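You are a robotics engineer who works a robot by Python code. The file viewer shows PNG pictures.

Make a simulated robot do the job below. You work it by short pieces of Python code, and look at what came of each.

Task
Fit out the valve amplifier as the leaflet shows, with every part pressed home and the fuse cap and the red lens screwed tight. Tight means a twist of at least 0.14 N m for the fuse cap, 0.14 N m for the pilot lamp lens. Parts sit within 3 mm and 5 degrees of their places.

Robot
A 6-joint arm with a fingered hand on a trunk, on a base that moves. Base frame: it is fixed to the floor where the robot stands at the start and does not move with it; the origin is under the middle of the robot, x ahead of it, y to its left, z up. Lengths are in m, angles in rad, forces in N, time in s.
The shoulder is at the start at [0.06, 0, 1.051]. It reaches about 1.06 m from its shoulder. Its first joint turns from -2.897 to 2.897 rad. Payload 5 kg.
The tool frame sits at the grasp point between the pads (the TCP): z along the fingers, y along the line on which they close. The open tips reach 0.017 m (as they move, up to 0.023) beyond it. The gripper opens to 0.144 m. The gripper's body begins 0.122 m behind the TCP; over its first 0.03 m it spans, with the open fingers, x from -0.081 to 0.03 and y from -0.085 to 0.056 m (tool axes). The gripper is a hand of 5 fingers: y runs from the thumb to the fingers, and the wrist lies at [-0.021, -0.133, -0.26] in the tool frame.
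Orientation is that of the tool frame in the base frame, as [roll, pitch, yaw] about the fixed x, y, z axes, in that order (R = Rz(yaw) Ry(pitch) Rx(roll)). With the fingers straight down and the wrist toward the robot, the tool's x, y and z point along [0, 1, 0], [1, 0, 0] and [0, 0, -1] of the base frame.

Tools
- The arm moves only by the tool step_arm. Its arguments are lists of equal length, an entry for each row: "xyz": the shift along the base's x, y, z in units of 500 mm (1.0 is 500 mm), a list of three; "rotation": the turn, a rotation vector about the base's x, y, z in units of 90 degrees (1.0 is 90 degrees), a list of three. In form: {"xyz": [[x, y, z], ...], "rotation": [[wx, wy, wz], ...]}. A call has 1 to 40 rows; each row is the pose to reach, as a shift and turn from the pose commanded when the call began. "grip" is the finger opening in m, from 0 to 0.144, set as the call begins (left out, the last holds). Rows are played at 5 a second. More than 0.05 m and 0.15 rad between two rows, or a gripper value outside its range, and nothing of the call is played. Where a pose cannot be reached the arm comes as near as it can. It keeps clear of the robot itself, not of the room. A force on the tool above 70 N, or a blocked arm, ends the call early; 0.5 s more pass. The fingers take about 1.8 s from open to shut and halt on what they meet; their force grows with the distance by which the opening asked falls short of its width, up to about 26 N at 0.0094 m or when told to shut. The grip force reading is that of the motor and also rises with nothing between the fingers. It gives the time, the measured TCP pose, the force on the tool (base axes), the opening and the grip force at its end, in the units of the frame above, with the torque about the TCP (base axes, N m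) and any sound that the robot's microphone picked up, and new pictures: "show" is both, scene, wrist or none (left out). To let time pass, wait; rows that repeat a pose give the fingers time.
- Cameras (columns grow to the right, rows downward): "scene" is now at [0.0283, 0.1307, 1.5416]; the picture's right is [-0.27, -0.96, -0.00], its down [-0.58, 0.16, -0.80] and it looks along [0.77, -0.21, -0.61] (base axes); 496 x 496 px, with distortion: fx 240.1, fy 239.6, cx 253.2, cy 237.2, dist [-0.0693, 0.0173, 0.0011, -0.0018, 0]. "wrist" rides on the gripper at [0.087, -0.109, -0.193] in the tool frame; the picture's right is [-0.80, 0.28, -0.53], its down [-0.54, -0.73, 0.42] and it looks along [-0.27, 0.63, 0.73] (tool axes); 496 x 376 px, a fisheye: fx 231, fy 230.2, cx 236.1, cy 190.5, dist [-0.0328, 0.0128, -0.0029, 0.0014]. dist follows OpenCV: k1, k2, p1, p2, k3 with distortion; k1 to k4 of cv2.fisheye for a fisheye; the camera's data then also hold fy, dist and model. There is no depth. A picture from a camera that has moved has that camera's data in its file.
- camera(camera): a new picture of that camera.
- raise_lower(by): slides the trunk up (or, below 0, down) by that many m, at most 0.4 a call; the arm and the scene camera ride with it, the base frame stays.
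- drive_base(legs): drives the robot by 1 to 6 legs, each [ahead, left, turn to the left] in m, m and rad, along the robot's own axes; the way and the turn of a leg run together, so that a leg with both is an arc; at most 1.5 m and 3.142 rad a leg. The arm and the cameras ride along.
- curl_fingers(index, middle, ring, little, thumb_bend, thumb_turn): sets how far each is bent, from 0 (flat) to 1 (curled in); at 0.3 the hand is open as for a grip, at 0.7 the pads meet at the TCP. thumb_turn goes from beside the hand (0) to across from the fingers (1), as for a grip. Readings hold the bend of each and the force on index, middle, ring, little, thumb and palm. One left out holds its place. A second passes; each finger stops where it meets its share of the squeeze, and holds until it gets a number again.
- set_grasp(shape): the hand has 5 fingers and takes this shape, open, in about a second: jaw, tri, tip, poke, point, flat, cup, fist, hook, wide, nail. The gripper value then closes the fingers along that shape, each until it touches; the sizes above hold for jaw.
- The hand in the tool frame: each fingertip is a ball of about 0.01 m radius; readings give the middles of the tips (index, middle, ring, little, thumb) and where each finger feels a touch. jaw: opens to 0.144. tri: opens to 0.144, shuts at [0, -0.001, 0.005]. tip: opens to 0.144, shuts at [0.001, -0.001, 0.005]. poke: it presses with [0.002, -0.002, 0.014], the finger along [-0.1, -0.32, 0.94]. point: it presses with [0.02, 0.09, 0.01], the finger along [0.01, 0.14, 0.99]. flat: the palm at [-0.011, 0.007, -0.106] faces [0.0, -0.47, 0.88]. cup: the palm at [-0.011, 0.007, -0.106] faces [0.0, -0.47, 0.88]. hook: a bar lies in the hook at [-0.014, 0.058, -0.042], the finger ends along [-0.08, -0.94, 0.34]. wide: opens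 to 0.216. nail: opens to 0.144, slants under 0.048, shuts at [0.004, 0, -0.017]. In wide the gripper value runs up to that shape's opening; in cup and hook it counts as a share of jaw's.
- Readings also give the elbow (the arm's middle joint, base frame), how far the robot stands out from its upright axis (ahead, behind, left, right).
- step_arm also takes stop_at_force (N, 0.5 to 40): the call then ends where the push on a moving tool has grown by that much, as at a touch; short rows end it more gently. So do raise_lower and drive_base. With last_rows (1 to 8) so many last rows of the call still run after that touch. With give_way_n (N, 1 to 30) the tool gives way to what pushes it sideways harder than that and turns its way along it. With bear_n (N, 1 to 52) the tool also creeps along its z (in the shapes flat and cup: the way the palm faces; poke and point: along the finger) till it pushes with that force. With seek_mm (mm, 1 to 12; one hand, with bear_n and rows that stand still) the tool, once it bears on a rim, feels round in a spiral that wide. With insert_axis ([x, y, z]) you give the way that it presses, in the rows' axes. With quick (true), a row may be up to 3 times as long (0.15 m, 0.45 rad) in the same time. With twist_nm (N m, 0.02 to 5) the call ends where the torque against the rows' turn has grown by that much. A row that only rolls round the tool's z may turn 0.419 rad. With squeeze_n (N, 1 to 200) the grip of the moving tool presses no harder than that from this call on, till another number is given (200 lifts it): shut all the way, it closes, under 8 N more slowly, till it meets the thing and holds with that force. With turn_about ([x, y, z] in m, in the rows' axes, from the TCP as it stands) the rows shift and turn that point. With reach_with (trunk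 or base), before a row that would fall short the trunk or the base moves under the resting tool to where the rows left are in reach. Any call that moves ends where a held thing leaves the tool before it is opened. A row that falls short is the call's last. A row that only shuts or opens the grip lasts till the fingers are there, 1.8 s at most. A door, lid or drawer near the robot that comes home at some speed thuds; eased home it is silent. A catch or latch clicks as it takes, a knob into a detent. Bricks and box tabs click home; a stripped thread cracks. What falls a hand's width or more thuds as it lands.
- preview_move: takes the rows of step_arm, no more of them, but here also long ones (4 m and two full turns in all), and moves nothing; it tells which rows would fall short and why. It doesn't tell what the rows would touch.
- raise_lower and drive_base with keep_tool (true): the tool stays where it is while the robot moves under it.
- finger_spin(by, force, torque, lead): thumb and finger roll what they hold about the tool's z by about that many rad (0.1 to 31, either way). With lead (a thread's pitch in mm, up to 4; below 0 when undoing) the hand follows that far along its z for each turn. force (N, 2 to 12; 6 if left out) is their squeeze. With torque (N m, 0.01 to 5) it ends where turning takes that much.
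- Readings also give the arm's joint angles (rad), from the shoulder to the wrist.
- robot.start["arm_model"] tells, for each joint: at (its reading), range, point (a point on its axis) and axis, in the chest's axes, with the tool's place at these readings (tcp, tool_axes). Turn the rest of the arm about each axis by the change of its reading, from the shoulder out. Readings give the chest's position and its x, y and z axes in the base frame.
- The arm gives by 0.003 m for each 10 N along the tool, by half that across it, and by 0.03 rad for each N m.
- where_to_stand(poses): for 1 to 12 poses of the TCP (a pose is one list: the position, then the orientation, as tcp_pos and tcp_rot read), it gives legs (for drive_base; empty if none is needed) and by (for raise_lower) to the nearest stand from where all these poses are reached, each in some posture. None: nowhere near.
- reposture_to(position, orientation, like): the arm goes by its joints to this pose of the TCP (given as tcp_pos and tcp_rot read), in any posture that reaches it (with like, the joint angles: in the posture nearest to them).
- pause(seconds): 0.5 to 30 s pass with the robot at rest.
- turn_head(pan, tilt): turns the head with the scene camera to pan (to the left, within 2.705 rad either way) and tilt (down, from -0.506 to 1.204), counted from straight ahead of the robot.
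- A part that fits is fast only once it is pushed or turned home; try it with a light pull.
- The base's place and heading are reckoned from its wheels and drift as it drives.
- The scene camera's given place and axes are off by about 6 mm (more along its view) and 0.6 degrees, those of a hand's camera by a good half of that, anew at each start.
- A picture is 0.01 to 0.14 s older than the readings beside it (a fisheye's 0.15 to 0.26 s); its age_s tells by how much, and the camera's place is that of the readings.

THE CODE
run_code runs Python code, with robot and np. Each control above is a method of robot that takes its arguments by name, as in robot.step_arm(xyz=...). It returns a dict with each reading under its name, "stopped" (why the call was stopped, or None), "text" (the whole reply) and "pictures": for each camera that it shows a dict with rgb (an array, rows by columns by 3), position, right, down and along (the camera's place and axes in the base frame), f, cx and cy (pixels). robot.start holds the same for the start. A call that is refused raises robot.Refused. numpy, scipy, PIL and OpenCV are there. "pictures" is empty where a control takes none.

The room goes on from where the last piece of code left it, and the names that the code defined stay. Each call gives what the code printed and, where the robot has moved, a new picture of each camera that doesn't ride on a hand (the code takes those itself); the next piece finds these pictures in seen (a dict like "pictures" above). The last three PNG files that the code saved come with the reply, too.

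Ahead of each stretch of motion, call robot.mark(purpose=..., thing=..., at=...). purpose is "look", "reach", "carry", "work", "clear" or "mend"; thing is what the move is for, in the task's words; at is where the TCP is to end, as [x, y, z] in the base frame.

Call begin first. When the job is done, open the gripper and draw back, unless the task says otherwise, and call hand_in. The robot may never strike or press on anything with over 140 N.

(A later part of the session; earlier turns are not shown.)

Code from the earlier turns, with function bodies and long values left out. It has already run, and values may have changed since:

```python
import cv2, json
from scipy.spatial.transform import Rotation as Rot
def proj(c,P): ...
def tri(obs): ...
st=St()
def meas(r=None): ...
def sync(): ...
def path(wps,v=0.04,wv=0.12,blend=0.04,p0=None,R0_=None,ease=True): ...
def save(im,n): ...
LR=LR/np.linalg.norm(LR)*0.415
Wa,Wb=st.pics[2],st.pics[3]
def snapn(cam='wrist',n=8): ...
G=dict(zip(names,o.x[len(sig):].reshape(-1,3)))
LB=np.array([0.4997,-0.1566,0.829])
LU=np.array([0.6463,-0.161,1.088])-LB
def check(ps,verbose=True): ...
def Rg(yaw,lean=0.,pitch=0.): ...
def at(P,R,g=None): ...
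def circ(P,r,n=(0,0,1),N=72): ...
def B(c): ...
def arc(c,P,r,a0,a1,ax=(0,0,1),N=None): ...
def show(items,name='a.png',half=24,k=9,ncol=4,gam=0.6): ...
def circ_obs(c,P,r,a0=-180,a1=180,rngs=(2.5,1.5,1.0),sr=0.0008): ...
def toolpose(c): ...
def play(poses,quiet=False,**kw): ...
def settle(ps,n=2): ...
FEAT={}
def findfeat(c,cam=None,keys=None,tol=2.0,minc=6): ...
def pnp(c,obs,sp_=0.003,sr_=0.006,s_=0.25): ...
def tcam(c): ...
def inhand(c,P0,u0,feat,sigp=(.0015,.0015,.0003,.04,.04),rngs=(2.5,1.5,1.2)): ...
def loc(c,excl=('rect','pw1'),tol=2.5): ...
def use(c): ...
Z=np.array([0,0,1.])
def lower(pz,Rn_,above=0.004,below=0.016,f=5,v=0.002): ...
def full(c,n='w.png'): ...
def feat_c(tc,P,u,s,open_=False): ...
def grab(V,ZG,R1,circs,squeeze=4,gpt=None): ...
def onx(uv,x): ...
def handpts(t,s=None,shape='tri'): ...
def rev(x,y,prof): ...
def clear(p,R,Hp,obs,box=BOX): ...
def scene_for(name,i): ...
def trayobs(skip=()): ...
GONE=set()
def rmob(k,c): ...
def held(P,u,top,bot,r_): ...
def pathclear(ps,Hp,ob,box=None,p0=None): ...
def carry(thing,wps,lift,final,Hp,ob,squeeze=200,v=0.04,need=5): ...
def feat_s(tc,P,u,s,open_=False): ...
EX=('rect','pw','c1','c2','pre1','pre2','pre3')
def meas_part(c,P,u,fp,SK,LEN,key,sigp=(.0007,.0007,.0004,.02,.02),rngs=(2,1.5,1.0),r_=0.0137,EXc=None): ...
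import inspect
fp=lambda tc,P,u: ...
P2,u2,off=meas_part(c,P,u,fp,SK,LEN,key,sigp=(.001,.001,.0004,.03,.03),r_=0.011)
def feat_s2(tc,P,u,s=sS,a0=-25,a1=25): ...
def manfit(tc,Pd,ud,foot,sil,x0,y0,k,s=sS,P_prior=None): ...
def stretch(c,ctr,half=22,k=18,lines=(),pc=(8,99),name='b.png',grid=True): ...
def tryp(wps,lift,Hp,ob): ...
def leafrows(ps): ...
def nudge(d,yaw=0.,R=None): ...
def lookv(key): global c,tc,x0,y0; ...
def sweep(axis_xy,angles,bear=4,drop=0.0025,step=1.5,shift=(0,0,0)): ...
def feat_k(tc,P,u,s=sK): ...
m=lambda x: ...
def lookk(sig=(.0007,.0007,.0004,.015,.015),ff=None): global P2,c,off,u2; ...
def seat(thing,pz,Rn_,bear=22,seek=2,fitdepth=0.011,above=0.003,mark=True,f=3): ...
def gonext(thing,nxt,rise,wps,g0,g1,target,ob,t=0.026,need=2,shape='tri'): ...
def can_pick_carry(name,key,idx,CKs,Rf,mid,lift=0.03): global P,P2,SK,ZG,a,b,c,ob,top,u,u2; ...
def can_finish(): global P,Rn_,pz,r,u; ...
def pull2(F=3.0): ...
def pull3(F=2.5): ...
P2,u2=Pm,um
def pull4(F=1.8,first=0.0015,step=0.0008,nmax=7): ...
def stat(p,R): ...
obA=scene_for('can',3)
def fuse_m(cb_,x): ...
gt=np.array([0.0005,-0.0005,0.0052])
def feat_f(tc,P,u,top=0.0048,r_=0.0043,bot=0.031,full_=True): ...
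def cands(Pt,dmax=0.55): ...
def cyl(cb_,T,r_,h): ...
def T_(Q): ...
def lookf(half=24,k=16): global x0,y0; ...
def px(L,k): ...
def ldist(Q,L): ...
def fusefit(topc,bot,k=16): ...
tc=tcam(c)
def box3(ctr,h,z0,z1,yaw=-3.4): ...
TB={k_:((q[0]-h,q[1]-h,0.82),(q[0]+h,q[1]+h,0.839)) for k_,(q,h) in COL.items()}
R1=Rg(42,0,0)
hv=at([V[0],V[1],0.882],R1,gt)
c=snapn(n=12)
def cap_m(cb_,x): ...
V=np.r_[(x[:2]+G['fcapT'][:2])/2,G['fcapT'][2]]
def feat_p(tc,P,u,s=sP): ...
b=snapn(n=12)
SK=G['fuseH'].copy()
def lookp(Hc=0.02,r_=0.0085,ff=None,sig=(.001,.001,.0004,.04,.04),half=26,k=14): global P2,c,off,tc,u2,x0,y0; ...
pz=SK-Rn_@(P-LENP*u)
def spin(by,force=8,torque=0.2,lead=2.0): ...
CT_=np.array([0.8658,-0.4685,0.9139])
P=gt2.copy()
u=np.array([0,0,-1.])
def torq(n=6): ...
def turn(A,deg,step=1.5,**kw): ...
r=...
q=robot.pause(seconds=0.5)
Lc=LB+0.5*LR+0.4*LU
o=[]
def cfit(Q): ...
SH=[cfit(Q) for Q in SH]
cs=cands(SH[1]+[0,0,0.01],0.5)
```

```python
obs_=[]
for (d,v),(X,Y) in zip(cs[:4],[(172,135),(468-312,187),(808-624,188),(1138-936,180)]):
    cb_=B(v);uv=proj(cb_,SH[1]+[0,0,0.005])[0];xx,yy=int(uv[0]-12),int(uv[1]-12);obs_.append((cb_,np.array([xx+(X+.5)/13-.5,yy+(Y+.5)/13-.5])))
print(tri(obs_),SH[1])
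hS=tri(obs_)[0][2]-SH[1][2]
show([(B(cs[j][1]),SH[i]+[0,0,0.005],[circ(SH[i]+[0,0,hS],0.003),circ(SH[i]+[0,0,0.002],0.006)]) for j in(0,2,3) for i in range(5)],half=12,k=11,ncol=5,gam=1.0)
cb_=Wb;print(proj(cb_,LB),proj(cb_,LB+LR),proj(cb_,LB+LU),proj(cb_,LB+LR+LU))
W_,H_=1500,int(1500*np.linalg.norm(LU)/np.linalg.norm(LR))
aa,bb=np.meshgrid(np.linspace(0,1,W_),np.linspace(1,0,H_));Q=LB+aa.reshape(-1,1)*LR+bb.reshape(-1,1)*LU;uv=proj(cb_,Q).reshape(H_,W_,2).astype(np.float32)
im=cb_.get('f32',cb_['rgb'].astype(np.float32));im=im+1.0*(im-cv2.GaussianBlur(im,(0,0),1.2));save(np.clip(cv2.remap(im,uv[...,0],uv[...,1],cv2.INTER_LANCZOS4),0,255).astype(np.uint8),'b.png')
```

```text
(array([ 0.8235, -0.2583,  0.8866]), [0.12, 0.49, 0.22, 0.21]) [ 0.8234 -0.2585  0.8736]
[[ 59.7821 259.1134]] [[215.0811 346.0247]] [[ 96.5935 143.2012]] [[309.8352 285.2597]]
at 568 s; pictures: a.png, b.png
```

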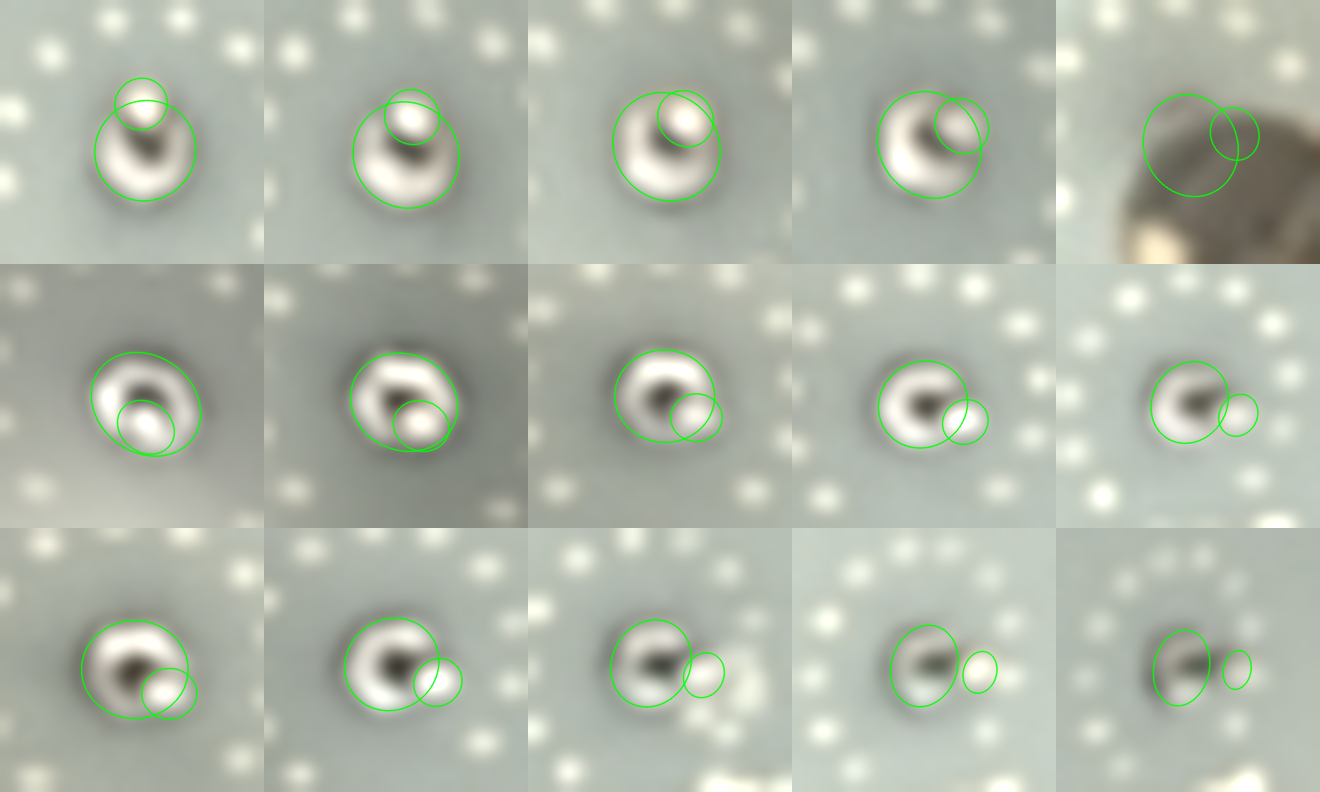

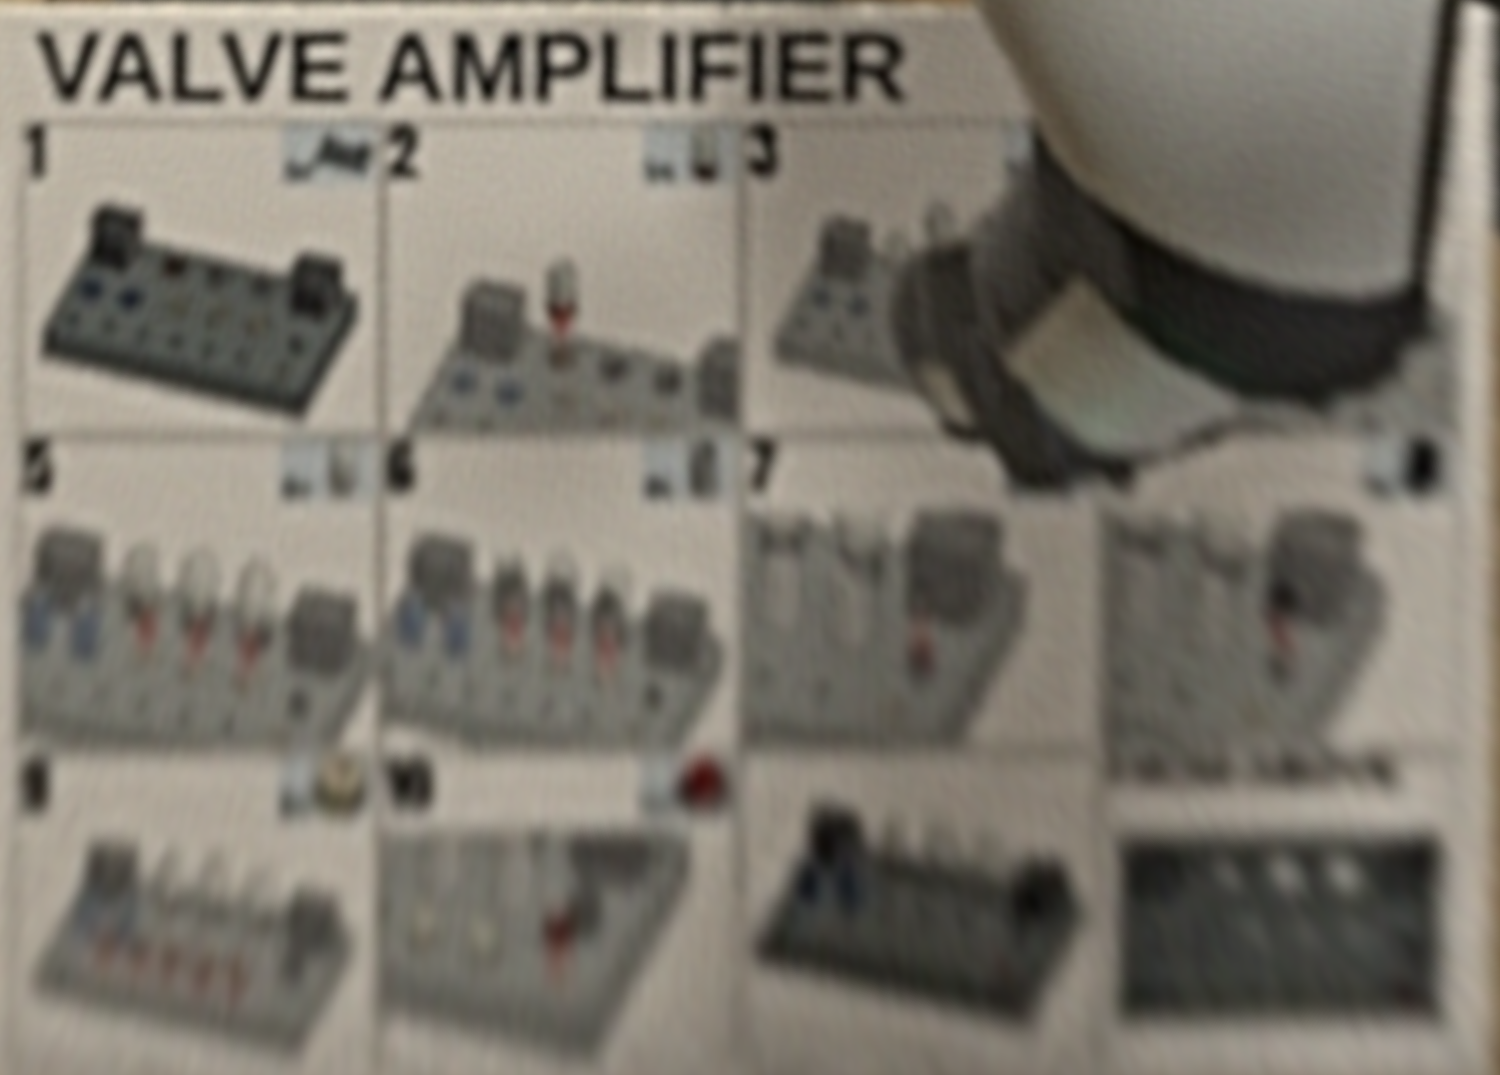

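```python
SHT=[np.r_[s[:2],0.8866] for s in SH]
obA['fcap']=rev(*CT_[:2],[(.87,.0128),(.914,.0128),(.9145,0)])
def obK(done):
    o=dict(obA)
    for i,s in enumerate(SH): o[f's{i}']=rev(*s[:2],[(.87,.012),(.892,.012),(.8925,0)] if i in done else [(.87,.003),(.887,.003),(.8875,0)])
    o['pilot']=rev(*G['pilot'][:2],[(.87,.006),(.884,.006),(.8845,0)]);return o
for i in range(5):
    for nm,done in(('LR',range(i)),('RL',range(i+1,5))):
        o=obK(list(done));o.pop(f's{i}')
        print(i,nm,[(y_,round(float(clear(at(np.r_[SH[i][:2],0.886],Rg(y_,0,0),gt)[0],Rg(y_,0,0),handpts(0.025,0.027,'tip'),o)[0]*1e3))) for y_ in range(-100,-54,5)])
for k_ in('knA','knB','knC','knD','knE'):
    o=trayobs((k_,));res_=[]
    for y_ in range(-80,51,10):
        tg=at(np.r_[G[k_][:2],0.842],Rg(y_,0,0),gt);s_1=stat(*tg);res_.append((y_,round(float(clear(*tg,handpts(0.027,0.029,'tip'),o,TB)[0]*1e3)),min(s_1[0],s_1[1]),int(s_1[2])))
    print(k_,res_)
```

```text
0 LR [(-100, 1), (-95, 1), (-90, 2), (-85, 4), (-80, 6), (-75, 8), (-70, 11), (-65, 14), (-60, 10), (-55, 5)]
0 RL [(-100, -8), (-95, -8), (-90, -7), (-85, -6), (-80, -4), (-75, -2), (-70, 1), (-65, 4), (-60, 7), (-55, 5)]
1 LR [(-100, -6), (-95, -6), (-90, -6), (-85, -6), (-80, -5), (-75, -3), (-70, -1), (-65, 1), (-60, 4), (-55, 2)]
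1 RL [(-100, -8), (-95, -8), (-90, -7), (-85, -6), (-80, -5), (-75, -2), (-70, 1), (-65, 4), (-60, 6), (-55, 2)]
2 LR [(-100, -6), (-95, -6), (-90, -6), (-85, -6), (-80, -5), (-75, -3), (-70, -1), (-65, 1), (-60, 4), (-55, 0)]
2 RL [(-100, -8), (-95, -8), (-90, -7), (-85, -6), (-80, -4), (-75, -2), (-70, 1), (-65, 4), (-60, 4), (-55, 0)]
3 LR [(-100, -6), (-95, -6), (-90, -6), (-85, -6), (-80, -5), (-75, -3), (-70, -1), (-65, 2), (-60, 4), (-55, 1)]
3 RL [(-100, -8), (-95, -8), (-90, -7), (-85, -6), (-80, -4), (-75, -2), (-70, 1), (-65, 4), (-60, 4), (-55, 1)]
4 LR [(-100, -6), (-95, -6), (-90, -6), (-85, -6), (-80, -5), (-75, -3), (-70, -1), (-65, 2), (-60, 4), (-55, 7)]
4 RL [(-100, 4), (-95, 4), (-90, 4), (-85, 4), (-80, 6), (-75, 7), (-70, 9), (-65, 8), (-60, 8), (-55, 9)]
knA [(-80, 4, 18, 0), (-70, 0, 28, 0), (-60, -3, 36, 0), (-50, -3, 36, 0), (-40, -3, 40, 0), (-30, -3, 49, 0), (-20, -3, 62, 0), (-10, -3, 79, 0), (0, -3, 99, 0), (10, -3, 121, 0), (20, -3, 145, 0), (30, -3, 161, 0), (40, -3, 155, 0), (50, -3, 152, 0)]
knB [(-80, 43, 131, 0), (-70, 43, 130, 0), (-60, 45, 129, 0), (-50, 48, 120, 0), (-40, 53, 103, 0), (-30, 49, 82, 0), (-20, 41, 60, 0), (-10, 34, 37, 0), (0, 28, 14, 0), (10, 24, -7, 0), (20, 22, -23, 0), (30, 23, -25, 0), (40, 26, -13, 0), (50, 31, -2, 0)]
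knC [(-80, 41, 102, 0), (-70, 46, 126, 0), (-60, 51, 142, 0), (-50, 53, 137, 0), (-40, 48, 133, 0), (-30, 43, 119, 0), (-20, 37, 102, 0), (-10, 31, 84, 0), (0, 24, 66, 0), (10, 18, 51, 0), (20, 13, 39, 0), (30, 11, 33, 0), (40, 12, 33, 0), (50, 16, 34, 0)]
knD [(-80, 10, -66, 0), (-70, 6, -56, 0), (-60, 1, -49, 0), (-50, -2, -49, 0), (-40, -5, -44, 0), (-30, -6, -35, 0), (-20, -6, -22, 0), (-10, -6, -6, 0), (0, -6, 14, 0), (10, -5, 37, 0), (20, -2, 61, 0), (30, 3, 76, 0), (40, 7, 71, 0), (50, 5, 67, 0)]
knE [(-80, 20, 5, 26), (-70, 20, 16, 8), (-60, 15, 23, 0), (-50, 10, 23, 0), (-40, 6, 28, 0), (-30, 2, 36, 0), (-20, 0, 49, 0), (-10, -1, 66, 0), (0, -2, 86, 0), (10, -1, 108, 0), (20, 0, 109, 0), (30, 2, 105, 0), (40, 6, 103, 0), (50, 10, 94, 0)]
at 568 s; pictures: none, as the robot has not moved
```

```python
for i in range(5):
    o=obK(list(range(i)));o.pop(f's{i}');res_=[]
    for ln in(0,3,6):
        for y_ in range(-66,-45,2):
            tg=at(np.r_[SH[i][:2],0.8865],Rg(y_,ln,0),gt);d,k_=clear(*tg,handpts(0.0235,0.025,'tip'),o);res_.append((round(d*1e3,1),y_,ln,k_))
    res_.sort(reverse=True)
    print(i,[(float(a_[0]),)+a_[1:]+(stat(*at(np.r_[SH[i][:2],0.8865],Rg(a_[1],a_[2],0),gt))[0],) for a_ in [next(q for q in res_ if q[2]==ln) for ln in(0,3,6)]])
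```

```text
0 [(13.9, -66, 0, 's1', 63), (14.6, -64, 3, 's1', 52), (16.1, -60, 6, 'c2', 36)]
1 [(4.8, -58, 0, 'pre1', 41), (6.3, -58, 3, 's0', 34), (7.8, -56, 6, 's0', 22)]
2 [(4.1, -60, 0, 'pre2', 43), (5.2, -60, 3, 's1', 36), (6.7, -58, 6, 's1', 24)]
3 [(4.4, -60, 0, 'pre3', 42), (5.4, -60, 3, 's2', 36), (6.9, -58, 6, 's2', 24)]
4 [(10.9, -48, 0, 'pre3', 31), (12.5, -46, 3, 's3', 21), (12.8, -46, 6, 'fcap', 13)]
at 568 s; pictures: none, as the robot has not moved
```

```python
ZK=0.8464;sN=[0.0046,0.0118,0.012]
def knob_hover(prev,name,R,mid,rise=0.03,g0=0.035,done=(),skipob=()):
    global R1,c,V,hv,tg
    R1=R;V=G[name].copy();V[2]=ZK;hv=at([V[0],V[1],0.872],R1,gt);tg=at([V[0],V[1],ZK-sN[0]],R1,gt);assert check([tg],False)
    o=obK(list(done));o.update(trayobs());[o.pop(k_) for k_ in skipob];n0=len(st.log)
    r=gonext(prev,'knob',rise,mid+[(hv[0]+[0,0,0.022],R1),hv],g0,0.036,tg[0],o,t=g0/2+0.0095,shape='tip');print('heard',[L.get('heard') for L in st.log[n0:]])
    c=snapn(n=10);use(c);uv,rr,it=circ_obs(c,V,0.0118,a0=-300,a1=60);print(name,it[1],V,rr);V[:2]=it[1][:2];return it
sync()
it=knob_hover('fuse cap','knB',Rg(-64,4,0),[(np.array((0.815,-0.43,0.955)),Rg(-66,2,0)),(np.array((0.79,-0.16,0.95)),Rg(-64,4,0))],skipob=('fcap',))
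show([it],half=26,k=10);full(c)
```

```text
clear (np.float64(16.6), 'pre3', 0)
n=17 leaf 0.051 wall 0.106 shelf 0.129 ikerr 0.0000 dqmax 0.16 qend [-0.37  0.53  0.    1.64 -1.11  1.18  1.64] ['every row is in reach']
stopped: None | time_s=573.8 tcp_pos=[0.7816, -0.0626, 0.8784] tcp_rot=[-3.14, -0.063, 0.443] force=[0.5, -0.3, -0.3] mean force=[-0.01, -0.2, -0.07] wrist_torque=[0.0, -0.03, 0.02] width=0.0356 gripper_force=0.1 finger forces=[0.0, 0.0, 0.1, 0.0, 0.1, 0.1]
heard [None, None]
knB [ 0.7827 -0.0632  0.8464] [ 0.7824 -0.0628  0.8464] 0.011860713967440508
at 574 s; pictures: scene, a.png, w.png
```

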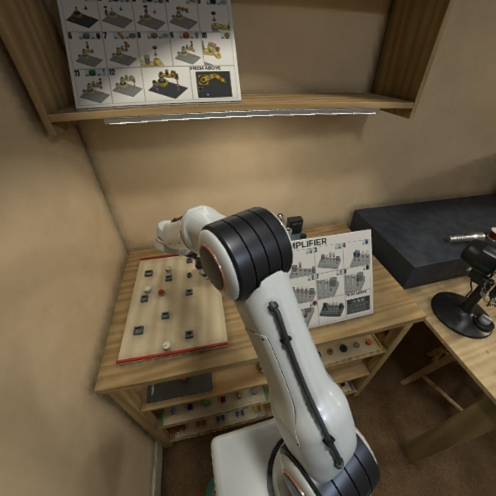

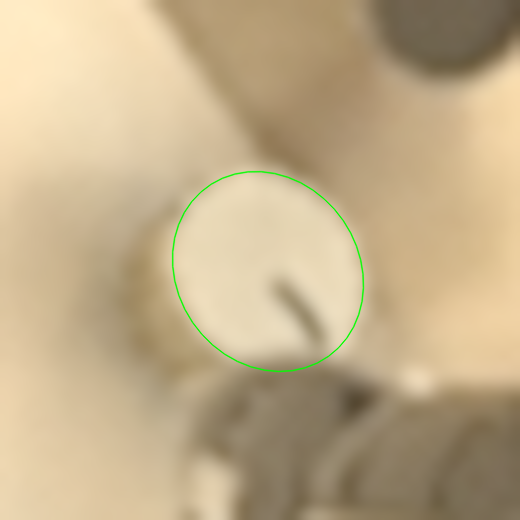

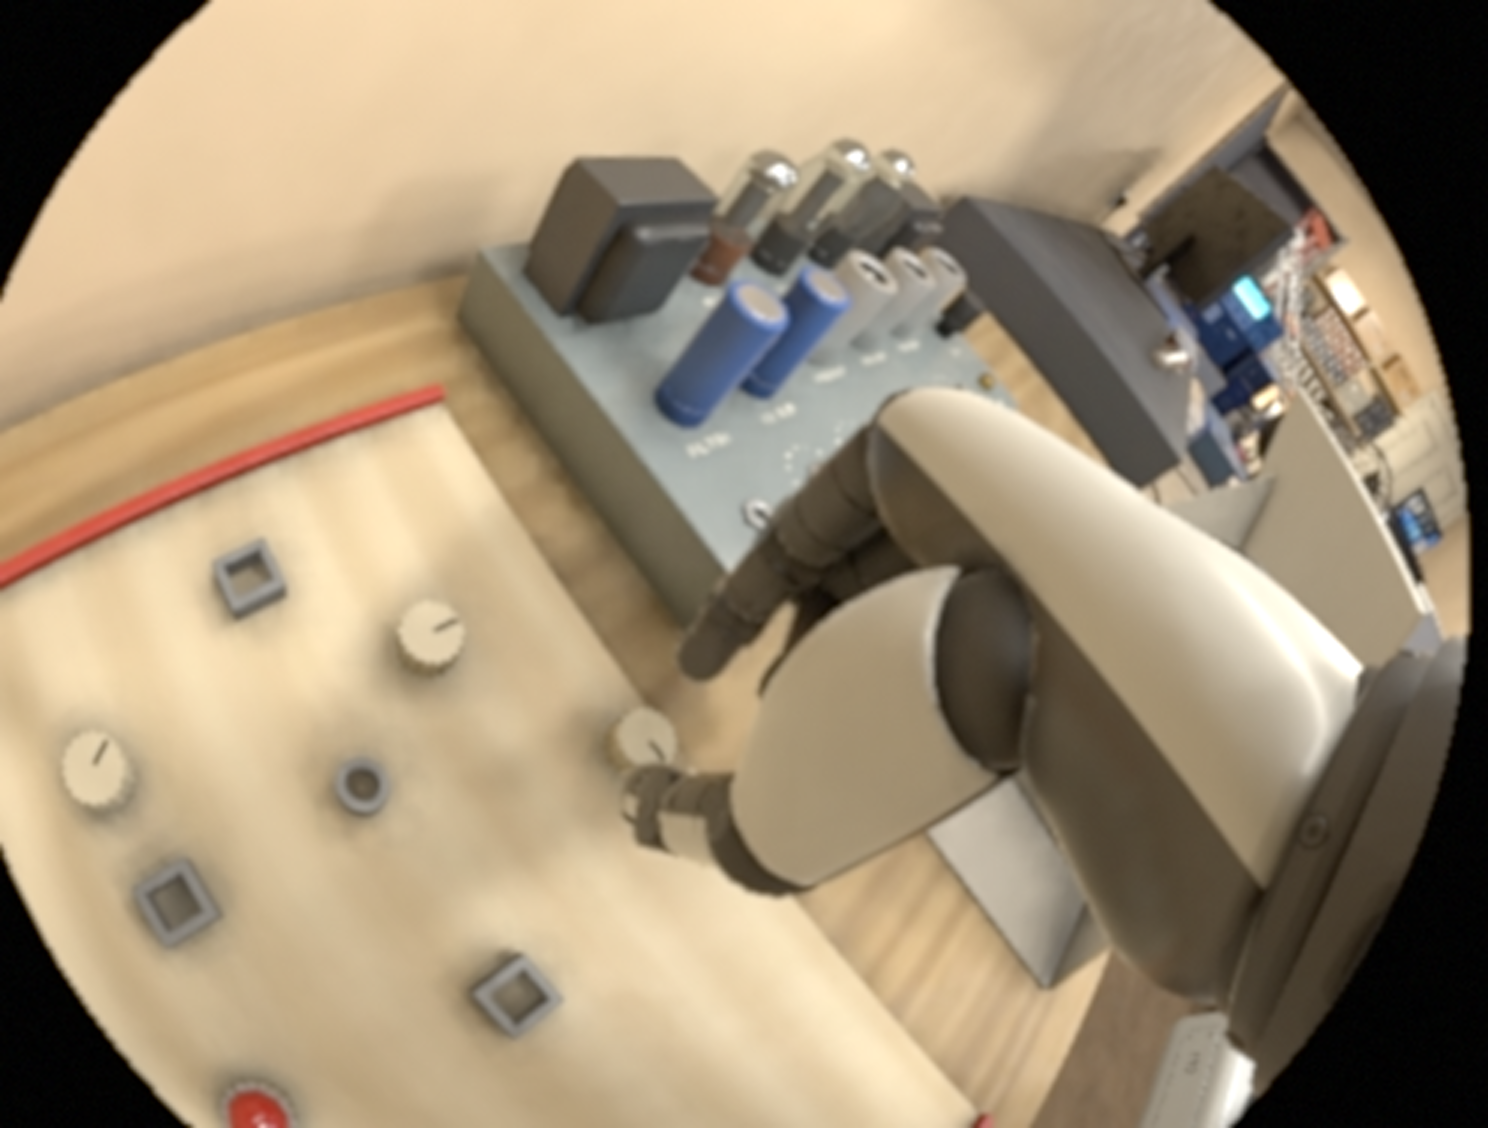

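```python
def feat_n(tc,P,u,s=sN): return [arc(tc,P+s[0]*u,s[1],-265,-170,u),arc(tc,P+s[0]*u,s[1],-110,25,u),arc(tc,P-s[2]*u,s[1],-70,5,u)]
def knob_pick(name):
    global b,P,u
    tg=at([V[0],V[1],ZK-sN[0]],R1,gt);robot.mark(purpose='reach',thing='knob',at=list(map(float,tg[0])))
    r=play(settle(path([(tg[0]+[0,0,0.018],R1),tg],v=0.015,blend=0.006),1),quiet=True);print(r['tcp_pos'],tg[0],r['force'],r['finger forces'])
    r=play([(st.p,st.R)]*2,grip=0.0,squeeze_n=3);print(r['fingertips'][0],r['fingertips'][4])
    b=snapn(n=10);pg,Rg_=toolpose(b);P0=Rg_.T@(np.array([V[0],V[1],ZK-sN[0]])-pg);u0=Rg_.T@Z
    P,u,e,it=inhand(b,P0,u0,lambda tc,P,u:feat_n(tc,P,u)[:2],sigp=(.0012,.0015,.0002,.003,.003));print('P0',P0,'P',P,u)
    assert min(np.array(r['finger forces'])[[0,4]])>1 and abs(P[0])<0.004
    use(b);GONE.add(name) if isinstance(GONE,set) else GONE.append(name);return it
def lookn(sig=(.001,.001,.0004,.03,.03),its=()):
    global c,tc,P2,u2,off
    c=snapn(n=12);loc(c,EX);use(c);tc=tcam(c)
    P2,u2,e,it=inhand(c,P,u,feat_n,sigp=sig,rngs=(2,1.5,1));print(P2,u2,e)
    off=SK-(st.p+st.R@(P2-sN[2]*u2));print('off',(off*1e3).round(1),st.R@u2,st.p,meas()[0])
    show(list(its)+[(tc,P+[0,0,0.008],it[2]+[T_(circ(SK,0.003)),T_(circ(SK-[0,0,0.011],0.006))]),(tc,P+[0,0,0.008],[])],half=22,k=11,ncol=3,gam=0.9)
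def knob_carry(i,Rf,mid,lift=0.03):
    global SK,pz
    SK=SHT[i].copy();pz=SK-Rf@(P-sN[2]*u)
    o=obK(list(range(i)));o.pop(f's{i}');o.update(trayobs())
    Hp=np.r_[handpts(0.021,0.022,'tip'),held(P,u,0.012,0.003,0.012)]
    return carry('knob',mid+[(pz+[-0.008,0.008,0.03],Rf),(pz+[0,0,0.015],Rf),(pz+[0,0,0.003],Rf)],lift,pz-[0,0,0.011],Hp,o,squeeze=20)
it=knob_pick('knB')
r=knob_carry(0,Rg(-64,4,0),[(np.array((0.79,-0.11,0.925)),R1)],lift=0.04)
lookn(its=[it])
```

```text
[0.7817, -0.0645, 0.847] [ 0.7822 -0.064   0.847 ] [0.0, -0.6, -0.1] [0.0, 0.0, 0.0, 0.0, 0.0, 0.0]
stopped: None | time_s=576.3 tcp_pos=[0.7815, -0.0643, 0.8468] tcp_rot=[3.138, -0.069, 0.458] force=[-0.1, 0.7, 0.9] mean force=[0.16, 0.04, 0.01] wrist_torque=[-0.02, 0.02, -0.04] width=0.0196 gripper_force=2.9 finger forces=[3.1, 0.0, 0.1, 0.1, 2.7, 0.0]
    touch : [[0.001, 0.0129, 0.0072], None, None, None, [0.0012, -0.0131, 0.0039]]
[0.0007, 0.0194, 0.0059] [-0.0005, -0.023, 0.0042]
P0 [ 0.0008 -0.0003  0.0051] P [ 0.0023 -0.0002  0.0051] [ 0.0701  0.0041 -0.9975]
clearance (np.float64(20.5), 'c2', 9)
n=12 leaf 0.058 wall 0.172 shelf 0.158 ikerr 0.0000 dqmax 0.07 qend [-0.1   0.51  0.    1.6  -1.06  1.04  1.43] ['every row is in reach']
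stopped: None | time_s=579.0 tcp_pos=[0.8231, -0.2125, 0.9082] tcp_rot=[-3.138, -0.071, 0.45] force=[-0.9, -0.3, -0.9] mean force=[0.06, -0.02, -0.15] wrist_torque=[0.03, 0.0, 0.01] width=0.0213 gripper_force=19.9 finger forces=[18.0, 0.0, 0.0, 0.0, 17.9, 0.1]
    touch : [[0.0004, 0.0124, 0.0049], None, None, None, [0.0006, -0.0121, 0.0041]]
[[0.0017, 0.0191, 0.0045], [-0.0122, -0.004, -0.0829], [-0.0354, -0.0061, -0.0917], [-0.0519, -0.0075, -0.0995], [0.0003, -0.0214, 0.0037]]
loc 12 res 0.36 [-0.0006 -0.0007 -0.001   0.0007  0.0001 -0.0009]
[0.0018 0.0006 0.0049] [ 0.0563  0.0151 -0.9983] [0.0002 0.0002 0.0004 0.0158 0.0127]
off [ 0.5  2.  -3.5] [-0.0061 -0.0232  0.9997] [ 0.8225 -0.2133  0.9068] [ 0.8231 -0.2125  0.9082]
at 579 s; pictures: scene, a.png
```

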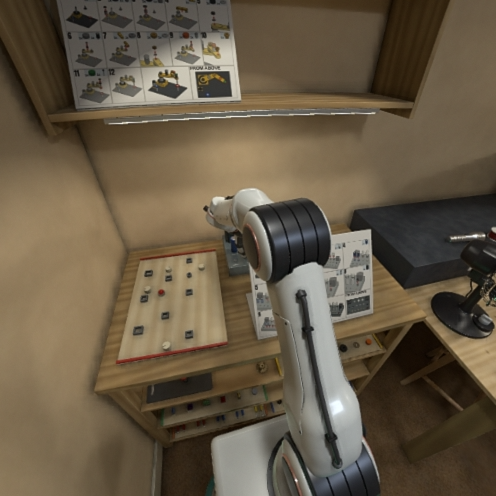

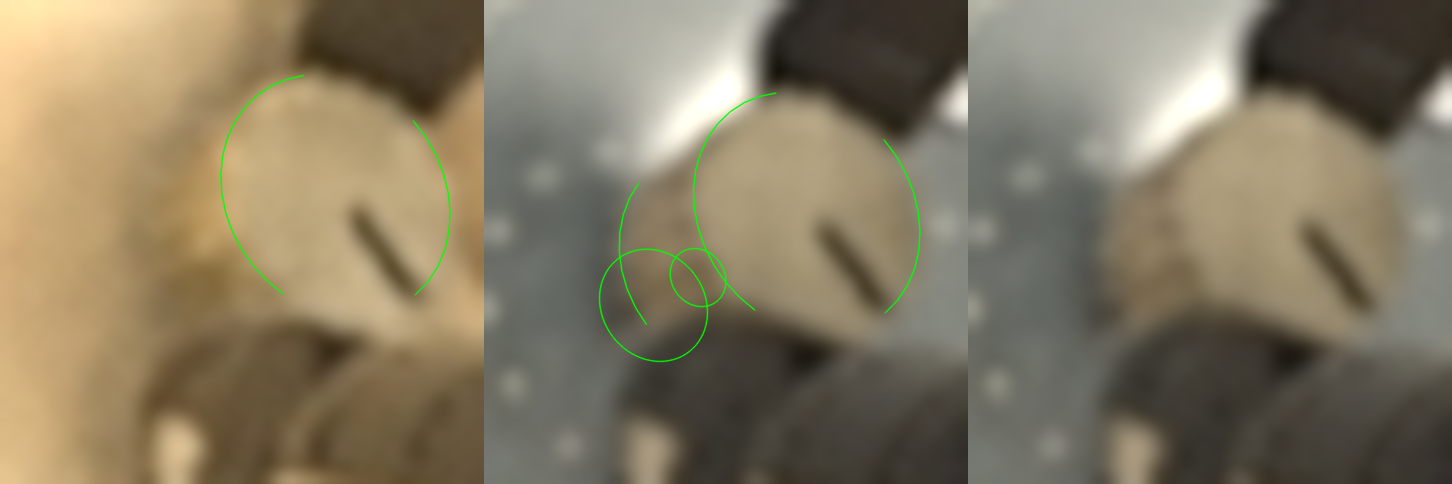

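```python
cb=B(c);print({k:(proj(cb,G[k])[0]-v).round(2) for k,v in c['feat'].items()})
show([(cb,SH[0]+[0,0.01,0.0],[G[k][None] for k in FEAT if k.startswith('d')]+[circ(G['input'],0.003)])],half=50,k=10,gam=0.9);full(c)
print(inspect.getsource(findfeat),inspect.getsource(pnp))
```

```text
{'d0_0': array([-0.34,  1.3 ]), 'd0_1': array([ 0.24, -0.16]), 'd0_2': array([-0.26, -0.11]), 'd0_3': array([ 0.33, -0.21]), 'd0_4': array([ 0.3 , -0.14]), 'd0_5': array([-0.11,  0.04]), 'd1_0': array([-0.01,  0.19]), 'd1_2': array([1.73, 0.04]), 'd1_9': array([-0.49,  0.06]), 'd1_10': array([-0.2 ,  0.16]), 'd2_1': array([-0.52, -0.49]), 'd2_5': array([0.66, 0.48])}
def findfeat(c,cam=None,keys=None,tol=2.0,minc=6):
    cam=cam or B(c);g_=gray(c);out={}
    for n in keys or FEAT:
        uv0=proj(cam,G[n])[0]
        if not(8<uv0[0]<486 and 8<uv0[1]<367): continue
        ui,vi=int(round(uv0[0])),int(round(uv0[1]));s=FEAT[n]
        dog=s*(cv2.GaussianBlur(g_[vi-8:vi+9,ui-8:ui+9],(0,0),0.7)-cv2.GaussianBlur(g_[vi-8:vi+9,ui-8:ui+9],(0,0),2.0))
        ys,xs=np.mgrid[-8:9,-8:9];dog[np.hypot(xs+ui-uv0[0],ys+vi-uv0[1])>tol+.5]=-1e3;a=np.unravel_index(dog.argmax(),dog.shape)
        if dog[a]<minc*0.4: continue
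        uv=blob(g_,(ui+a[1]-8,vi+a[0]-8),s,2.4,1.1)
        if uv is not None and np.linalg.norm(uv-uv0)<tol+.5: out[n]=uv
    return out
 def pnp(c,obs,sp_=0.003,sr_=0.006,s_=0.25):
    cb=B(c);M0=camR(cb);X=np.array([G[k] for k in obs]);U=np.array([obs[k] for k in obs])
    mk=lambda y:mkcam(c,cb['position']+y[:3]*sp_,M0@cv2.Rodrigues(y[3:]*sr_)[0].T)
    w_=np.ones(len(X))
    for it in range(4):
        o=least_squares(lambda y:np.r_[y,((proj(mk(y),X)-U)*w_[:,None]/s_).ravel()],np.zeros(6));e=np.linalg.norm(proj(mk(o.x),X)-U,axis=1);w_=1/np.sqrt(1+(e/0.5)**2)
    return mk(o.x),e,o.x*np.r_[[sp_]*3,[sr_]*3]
at 579 s; pictures: a.png, w.png
```

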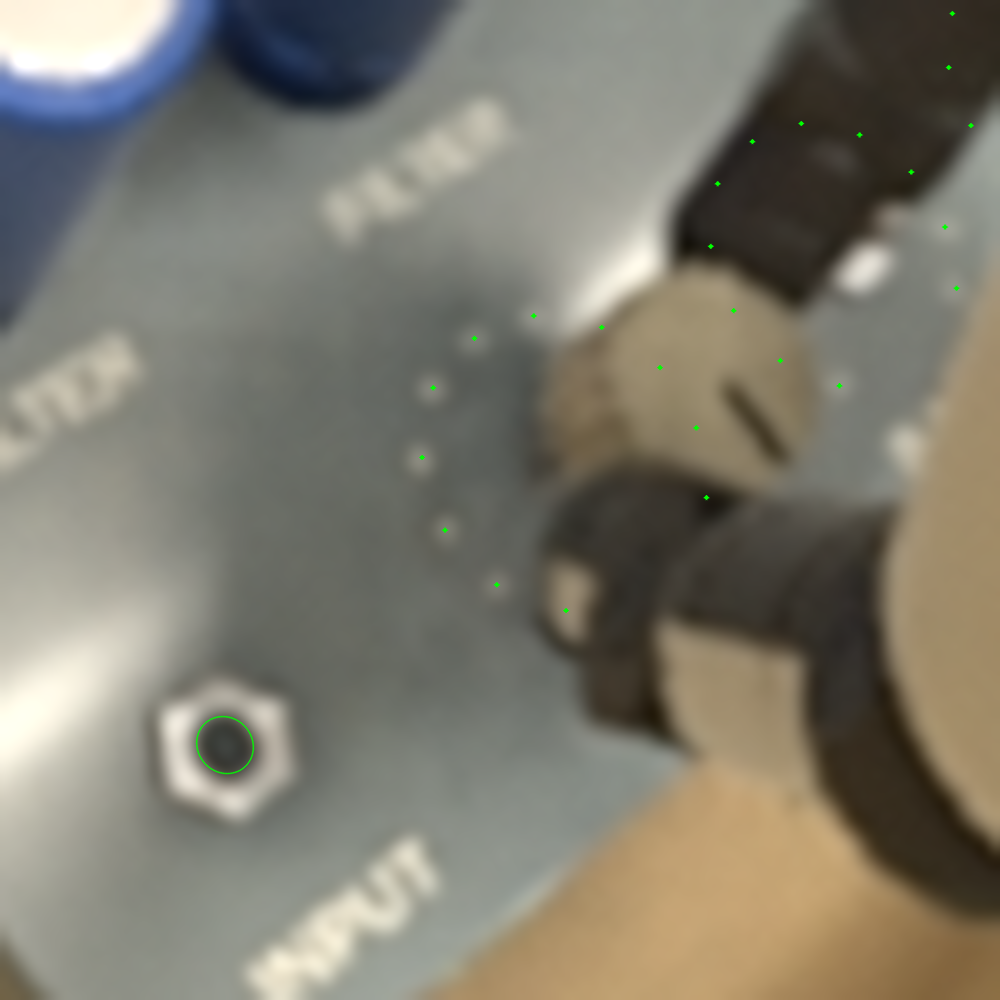

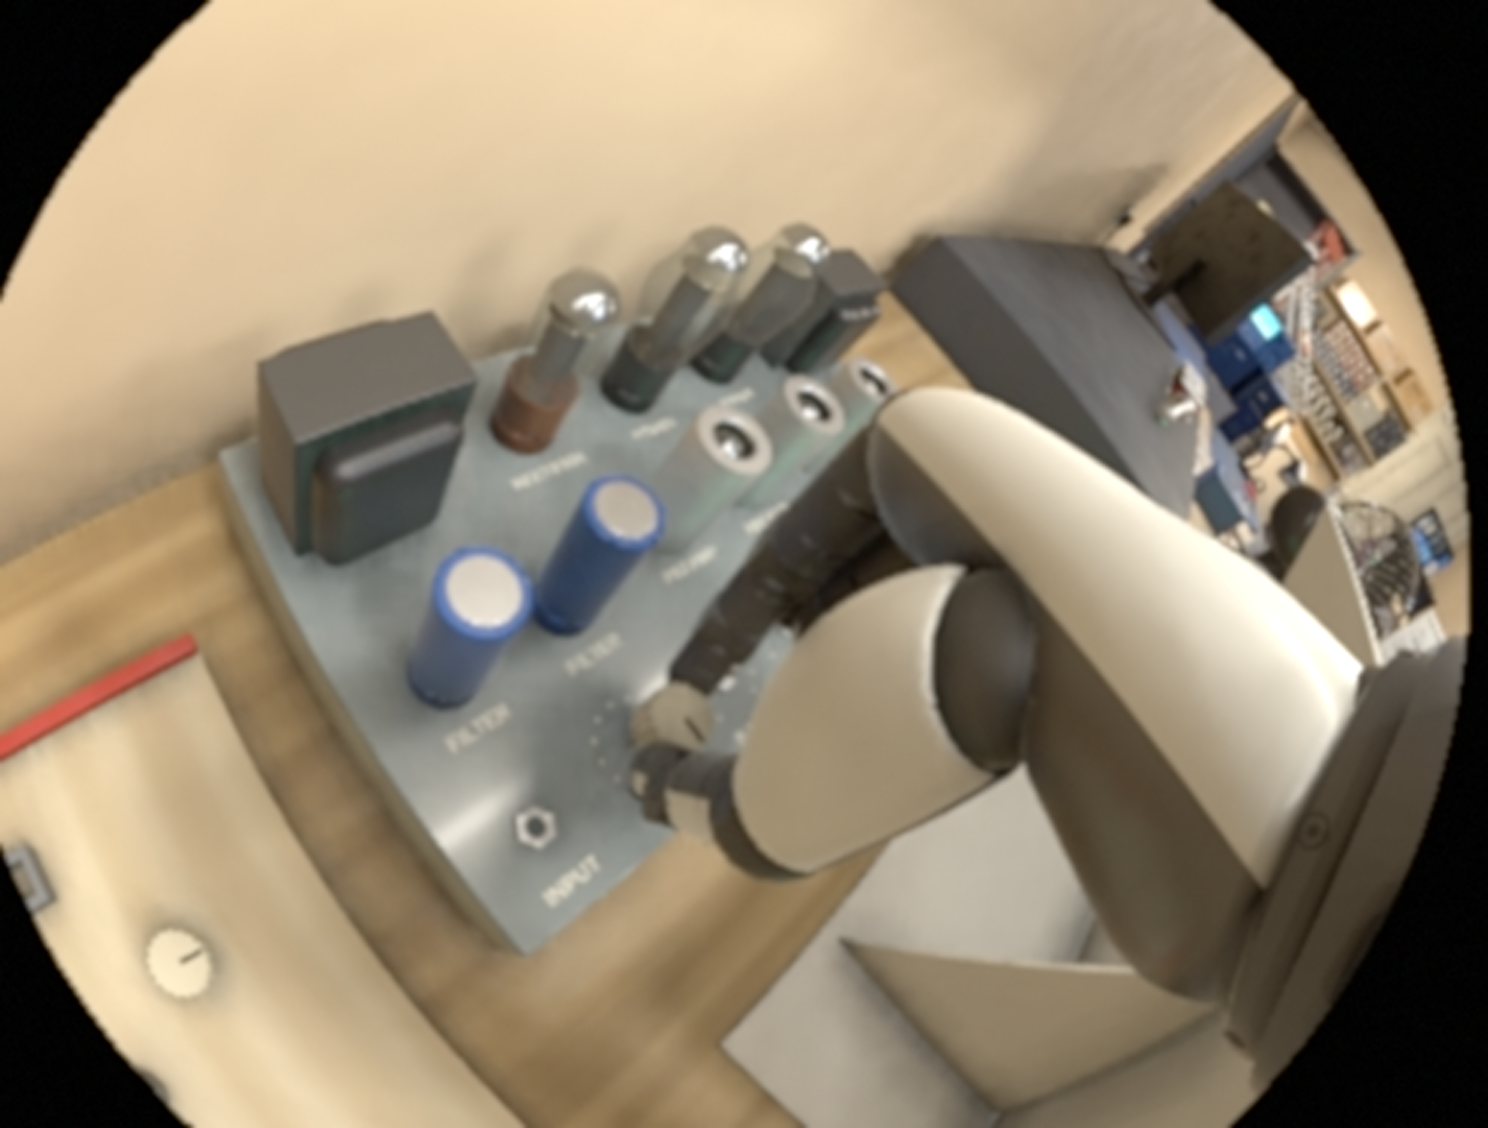

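```python
P,u=P2,u2;pz=st.p+off;Rn_=st.R.copy()
robot.mark(purpose='work',thing='knob',at=list(map(float,pz-[0,0,0.011])))
r=lower(pz,Rn_,above=0.001,below=0.018,f=4,v=0.0015);lookn(sig=(.0005,.0005,.0004,.015,.015))
```

```text
stopped: stopped in row 5: the force on the tool changed by as much as was asked; the commanded pose now lies on the row's line, as far along as the tool got | time_s=580.6 tcp_pos=[0.8237, -0.211, 0.9025] tcp_rot=[-3.139, -0.074, 0.45] force=[0.4, 0.9, 1.5] wrist_torque=[-0.01, 0.0, -0.04] width=0.0213 gripper_force=19.8 finger forces=[18.4, 0.0, 0.0, 0.1, 18.3, 0.0]
    touch : [[0.0015, 0.0123, 0.005], None, None, None, [0.0011, -0.0124, 0.0047]]
depth mm 0.8 side [0.7 0.3]
loc 12 res 0.29 [-0.0005  0.     -0.0006  0.0007  0.0004 -0.0017]
[0.0018 0.0008 0.0048] [ 0.0511  0.0256 -0.9984] [0.0002 0.0002 0.0003 0.0113 0.0107]
off [-0.1 -0.3  1.4] [-0.0073 -0.0353  0.9994] [ 0.823  -0.2109  0.9019] [ 0.8237 -0.211   0.9025]
at 581 s; pictures: scene, a.png
```

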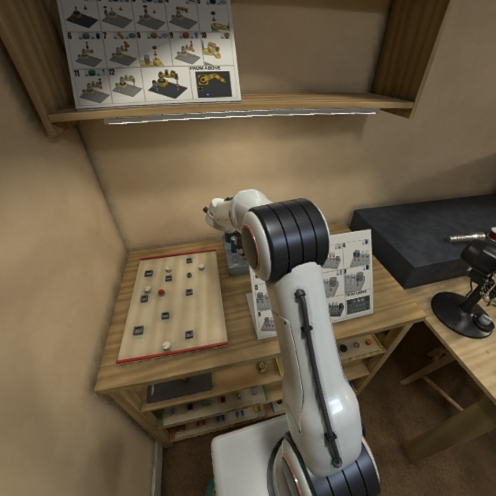

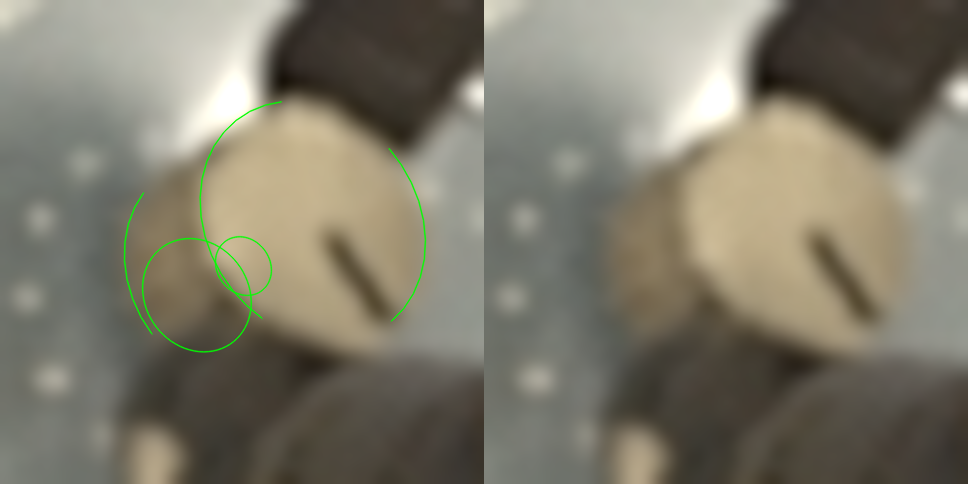

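```python
P,u=P2,u2;sync();t0=st.r['time_s']
r=play([(st.p,st.R)]*3,bear_n=18,seek_mm=2,insert_axis=[0,0,-1]);print('took',r['time_s']-t0);lookn(sig=(.0007,.0007,.0007,.03,.03))
```

```text
stopped: None | time_s=597.7 tcp_pos=[0.8257, -0.2114, 0.9003] tcp_rot=[-3.141, -0.07, 0.451] force=[-0.3, -1.1, 1.9] mean force=[0.33, -0.79, 5.45] wrist_torque=[-0.05, 0.01, -0.01] width=0.0223 gripper_force=20.3 finger forces=[19.7, 0.0, 0.0, 0.0, 19.1, 0.0]
    touch : [[0.0008, 0.0127, 0.0051], None, None, None, [0.001, -0.0119, 0.0041]]
    the tool went since the first touch : [0.0008, 0.0003, -0.0006]
took 17.100000000000023
loc 11 res 0.21 [-0.0014 -0.0011 -0.001   0.0007  0.0009 -0.0013]
[0.0018 0.0012 0.0047] [ 0.06    0.0103 -0.9981] [0.0002 0.0003 0.0005 0.0155 0.012 ]
off [-0.7  1.3  3.8] [-0.0033 -0.0159  0.9999] [ 0.8235 -0.212   0.8994] [ 0.8257 -0.2114  0.9003]
at 598 s; pictures: scene, a.png
```

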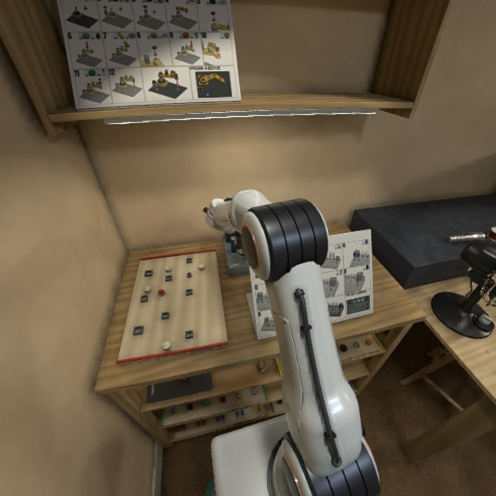

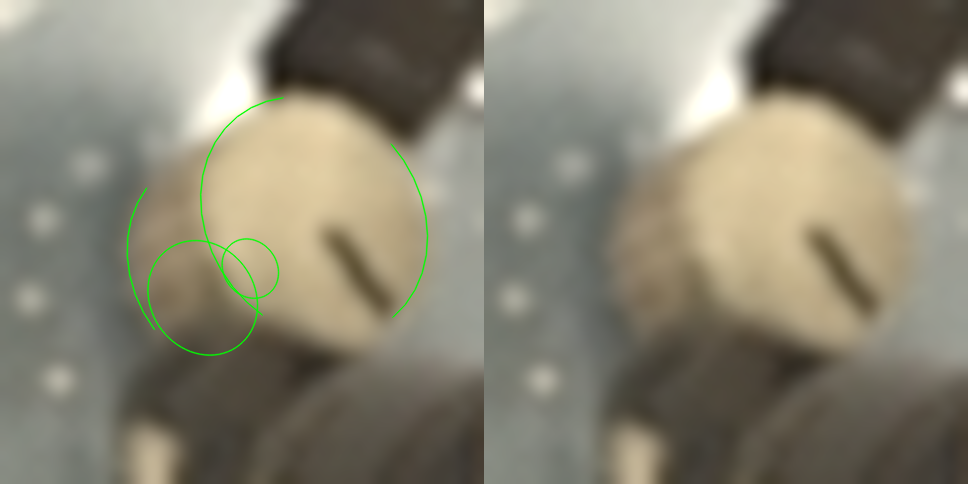

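```python
P,u=P2,u2;sync()
r=play([(st.p-[0,0,0.002*k],st.R) for k in range(1,14)],stop_at_force=16);lookn(sig=(.0007,.0007,.0007,.03,.03))
```

```text
stopped: stopped in row 11: the force on the tool changed by as much as was asked; the commanded pose now lies on the row's line, as far along as the tool got | time_s=600.5 tcp_pos=[0.826, -0.2122, 0.8903] tcp_rot=[3.139, -0.08, 0.451] force=[-0.2, 0.0, 5.6] wrist_torque=[0.02, 0.05, 0.04] width=0.0233 gripper_force=20.2 finger forces=[17.9, 0.0, 0.0, 0.0, 18.6, 0.0]
    touch : [[0.0007, 0.012, 0.0038], None, None, None, [-0.0004, -0.0135, 0.0036]]
loc 7 res 0.21 [-0.0008 -0.0002 -0.0005  0.0006  0.0005  0.0002]
[0.001  0.0008 0.0043] [ 0.0527  0.0333 -0.9981] [0.0003 0.0004 0.0006 0.025  0.0219]
off [-1.4  0.9 13.4] [-0.0099 -0.0399  0.9992] [ 0.8249 -0.2118  0.8894] [ 0.826  -0.2122  0.8903]
at 600 s; pictures: scene, a.png
```

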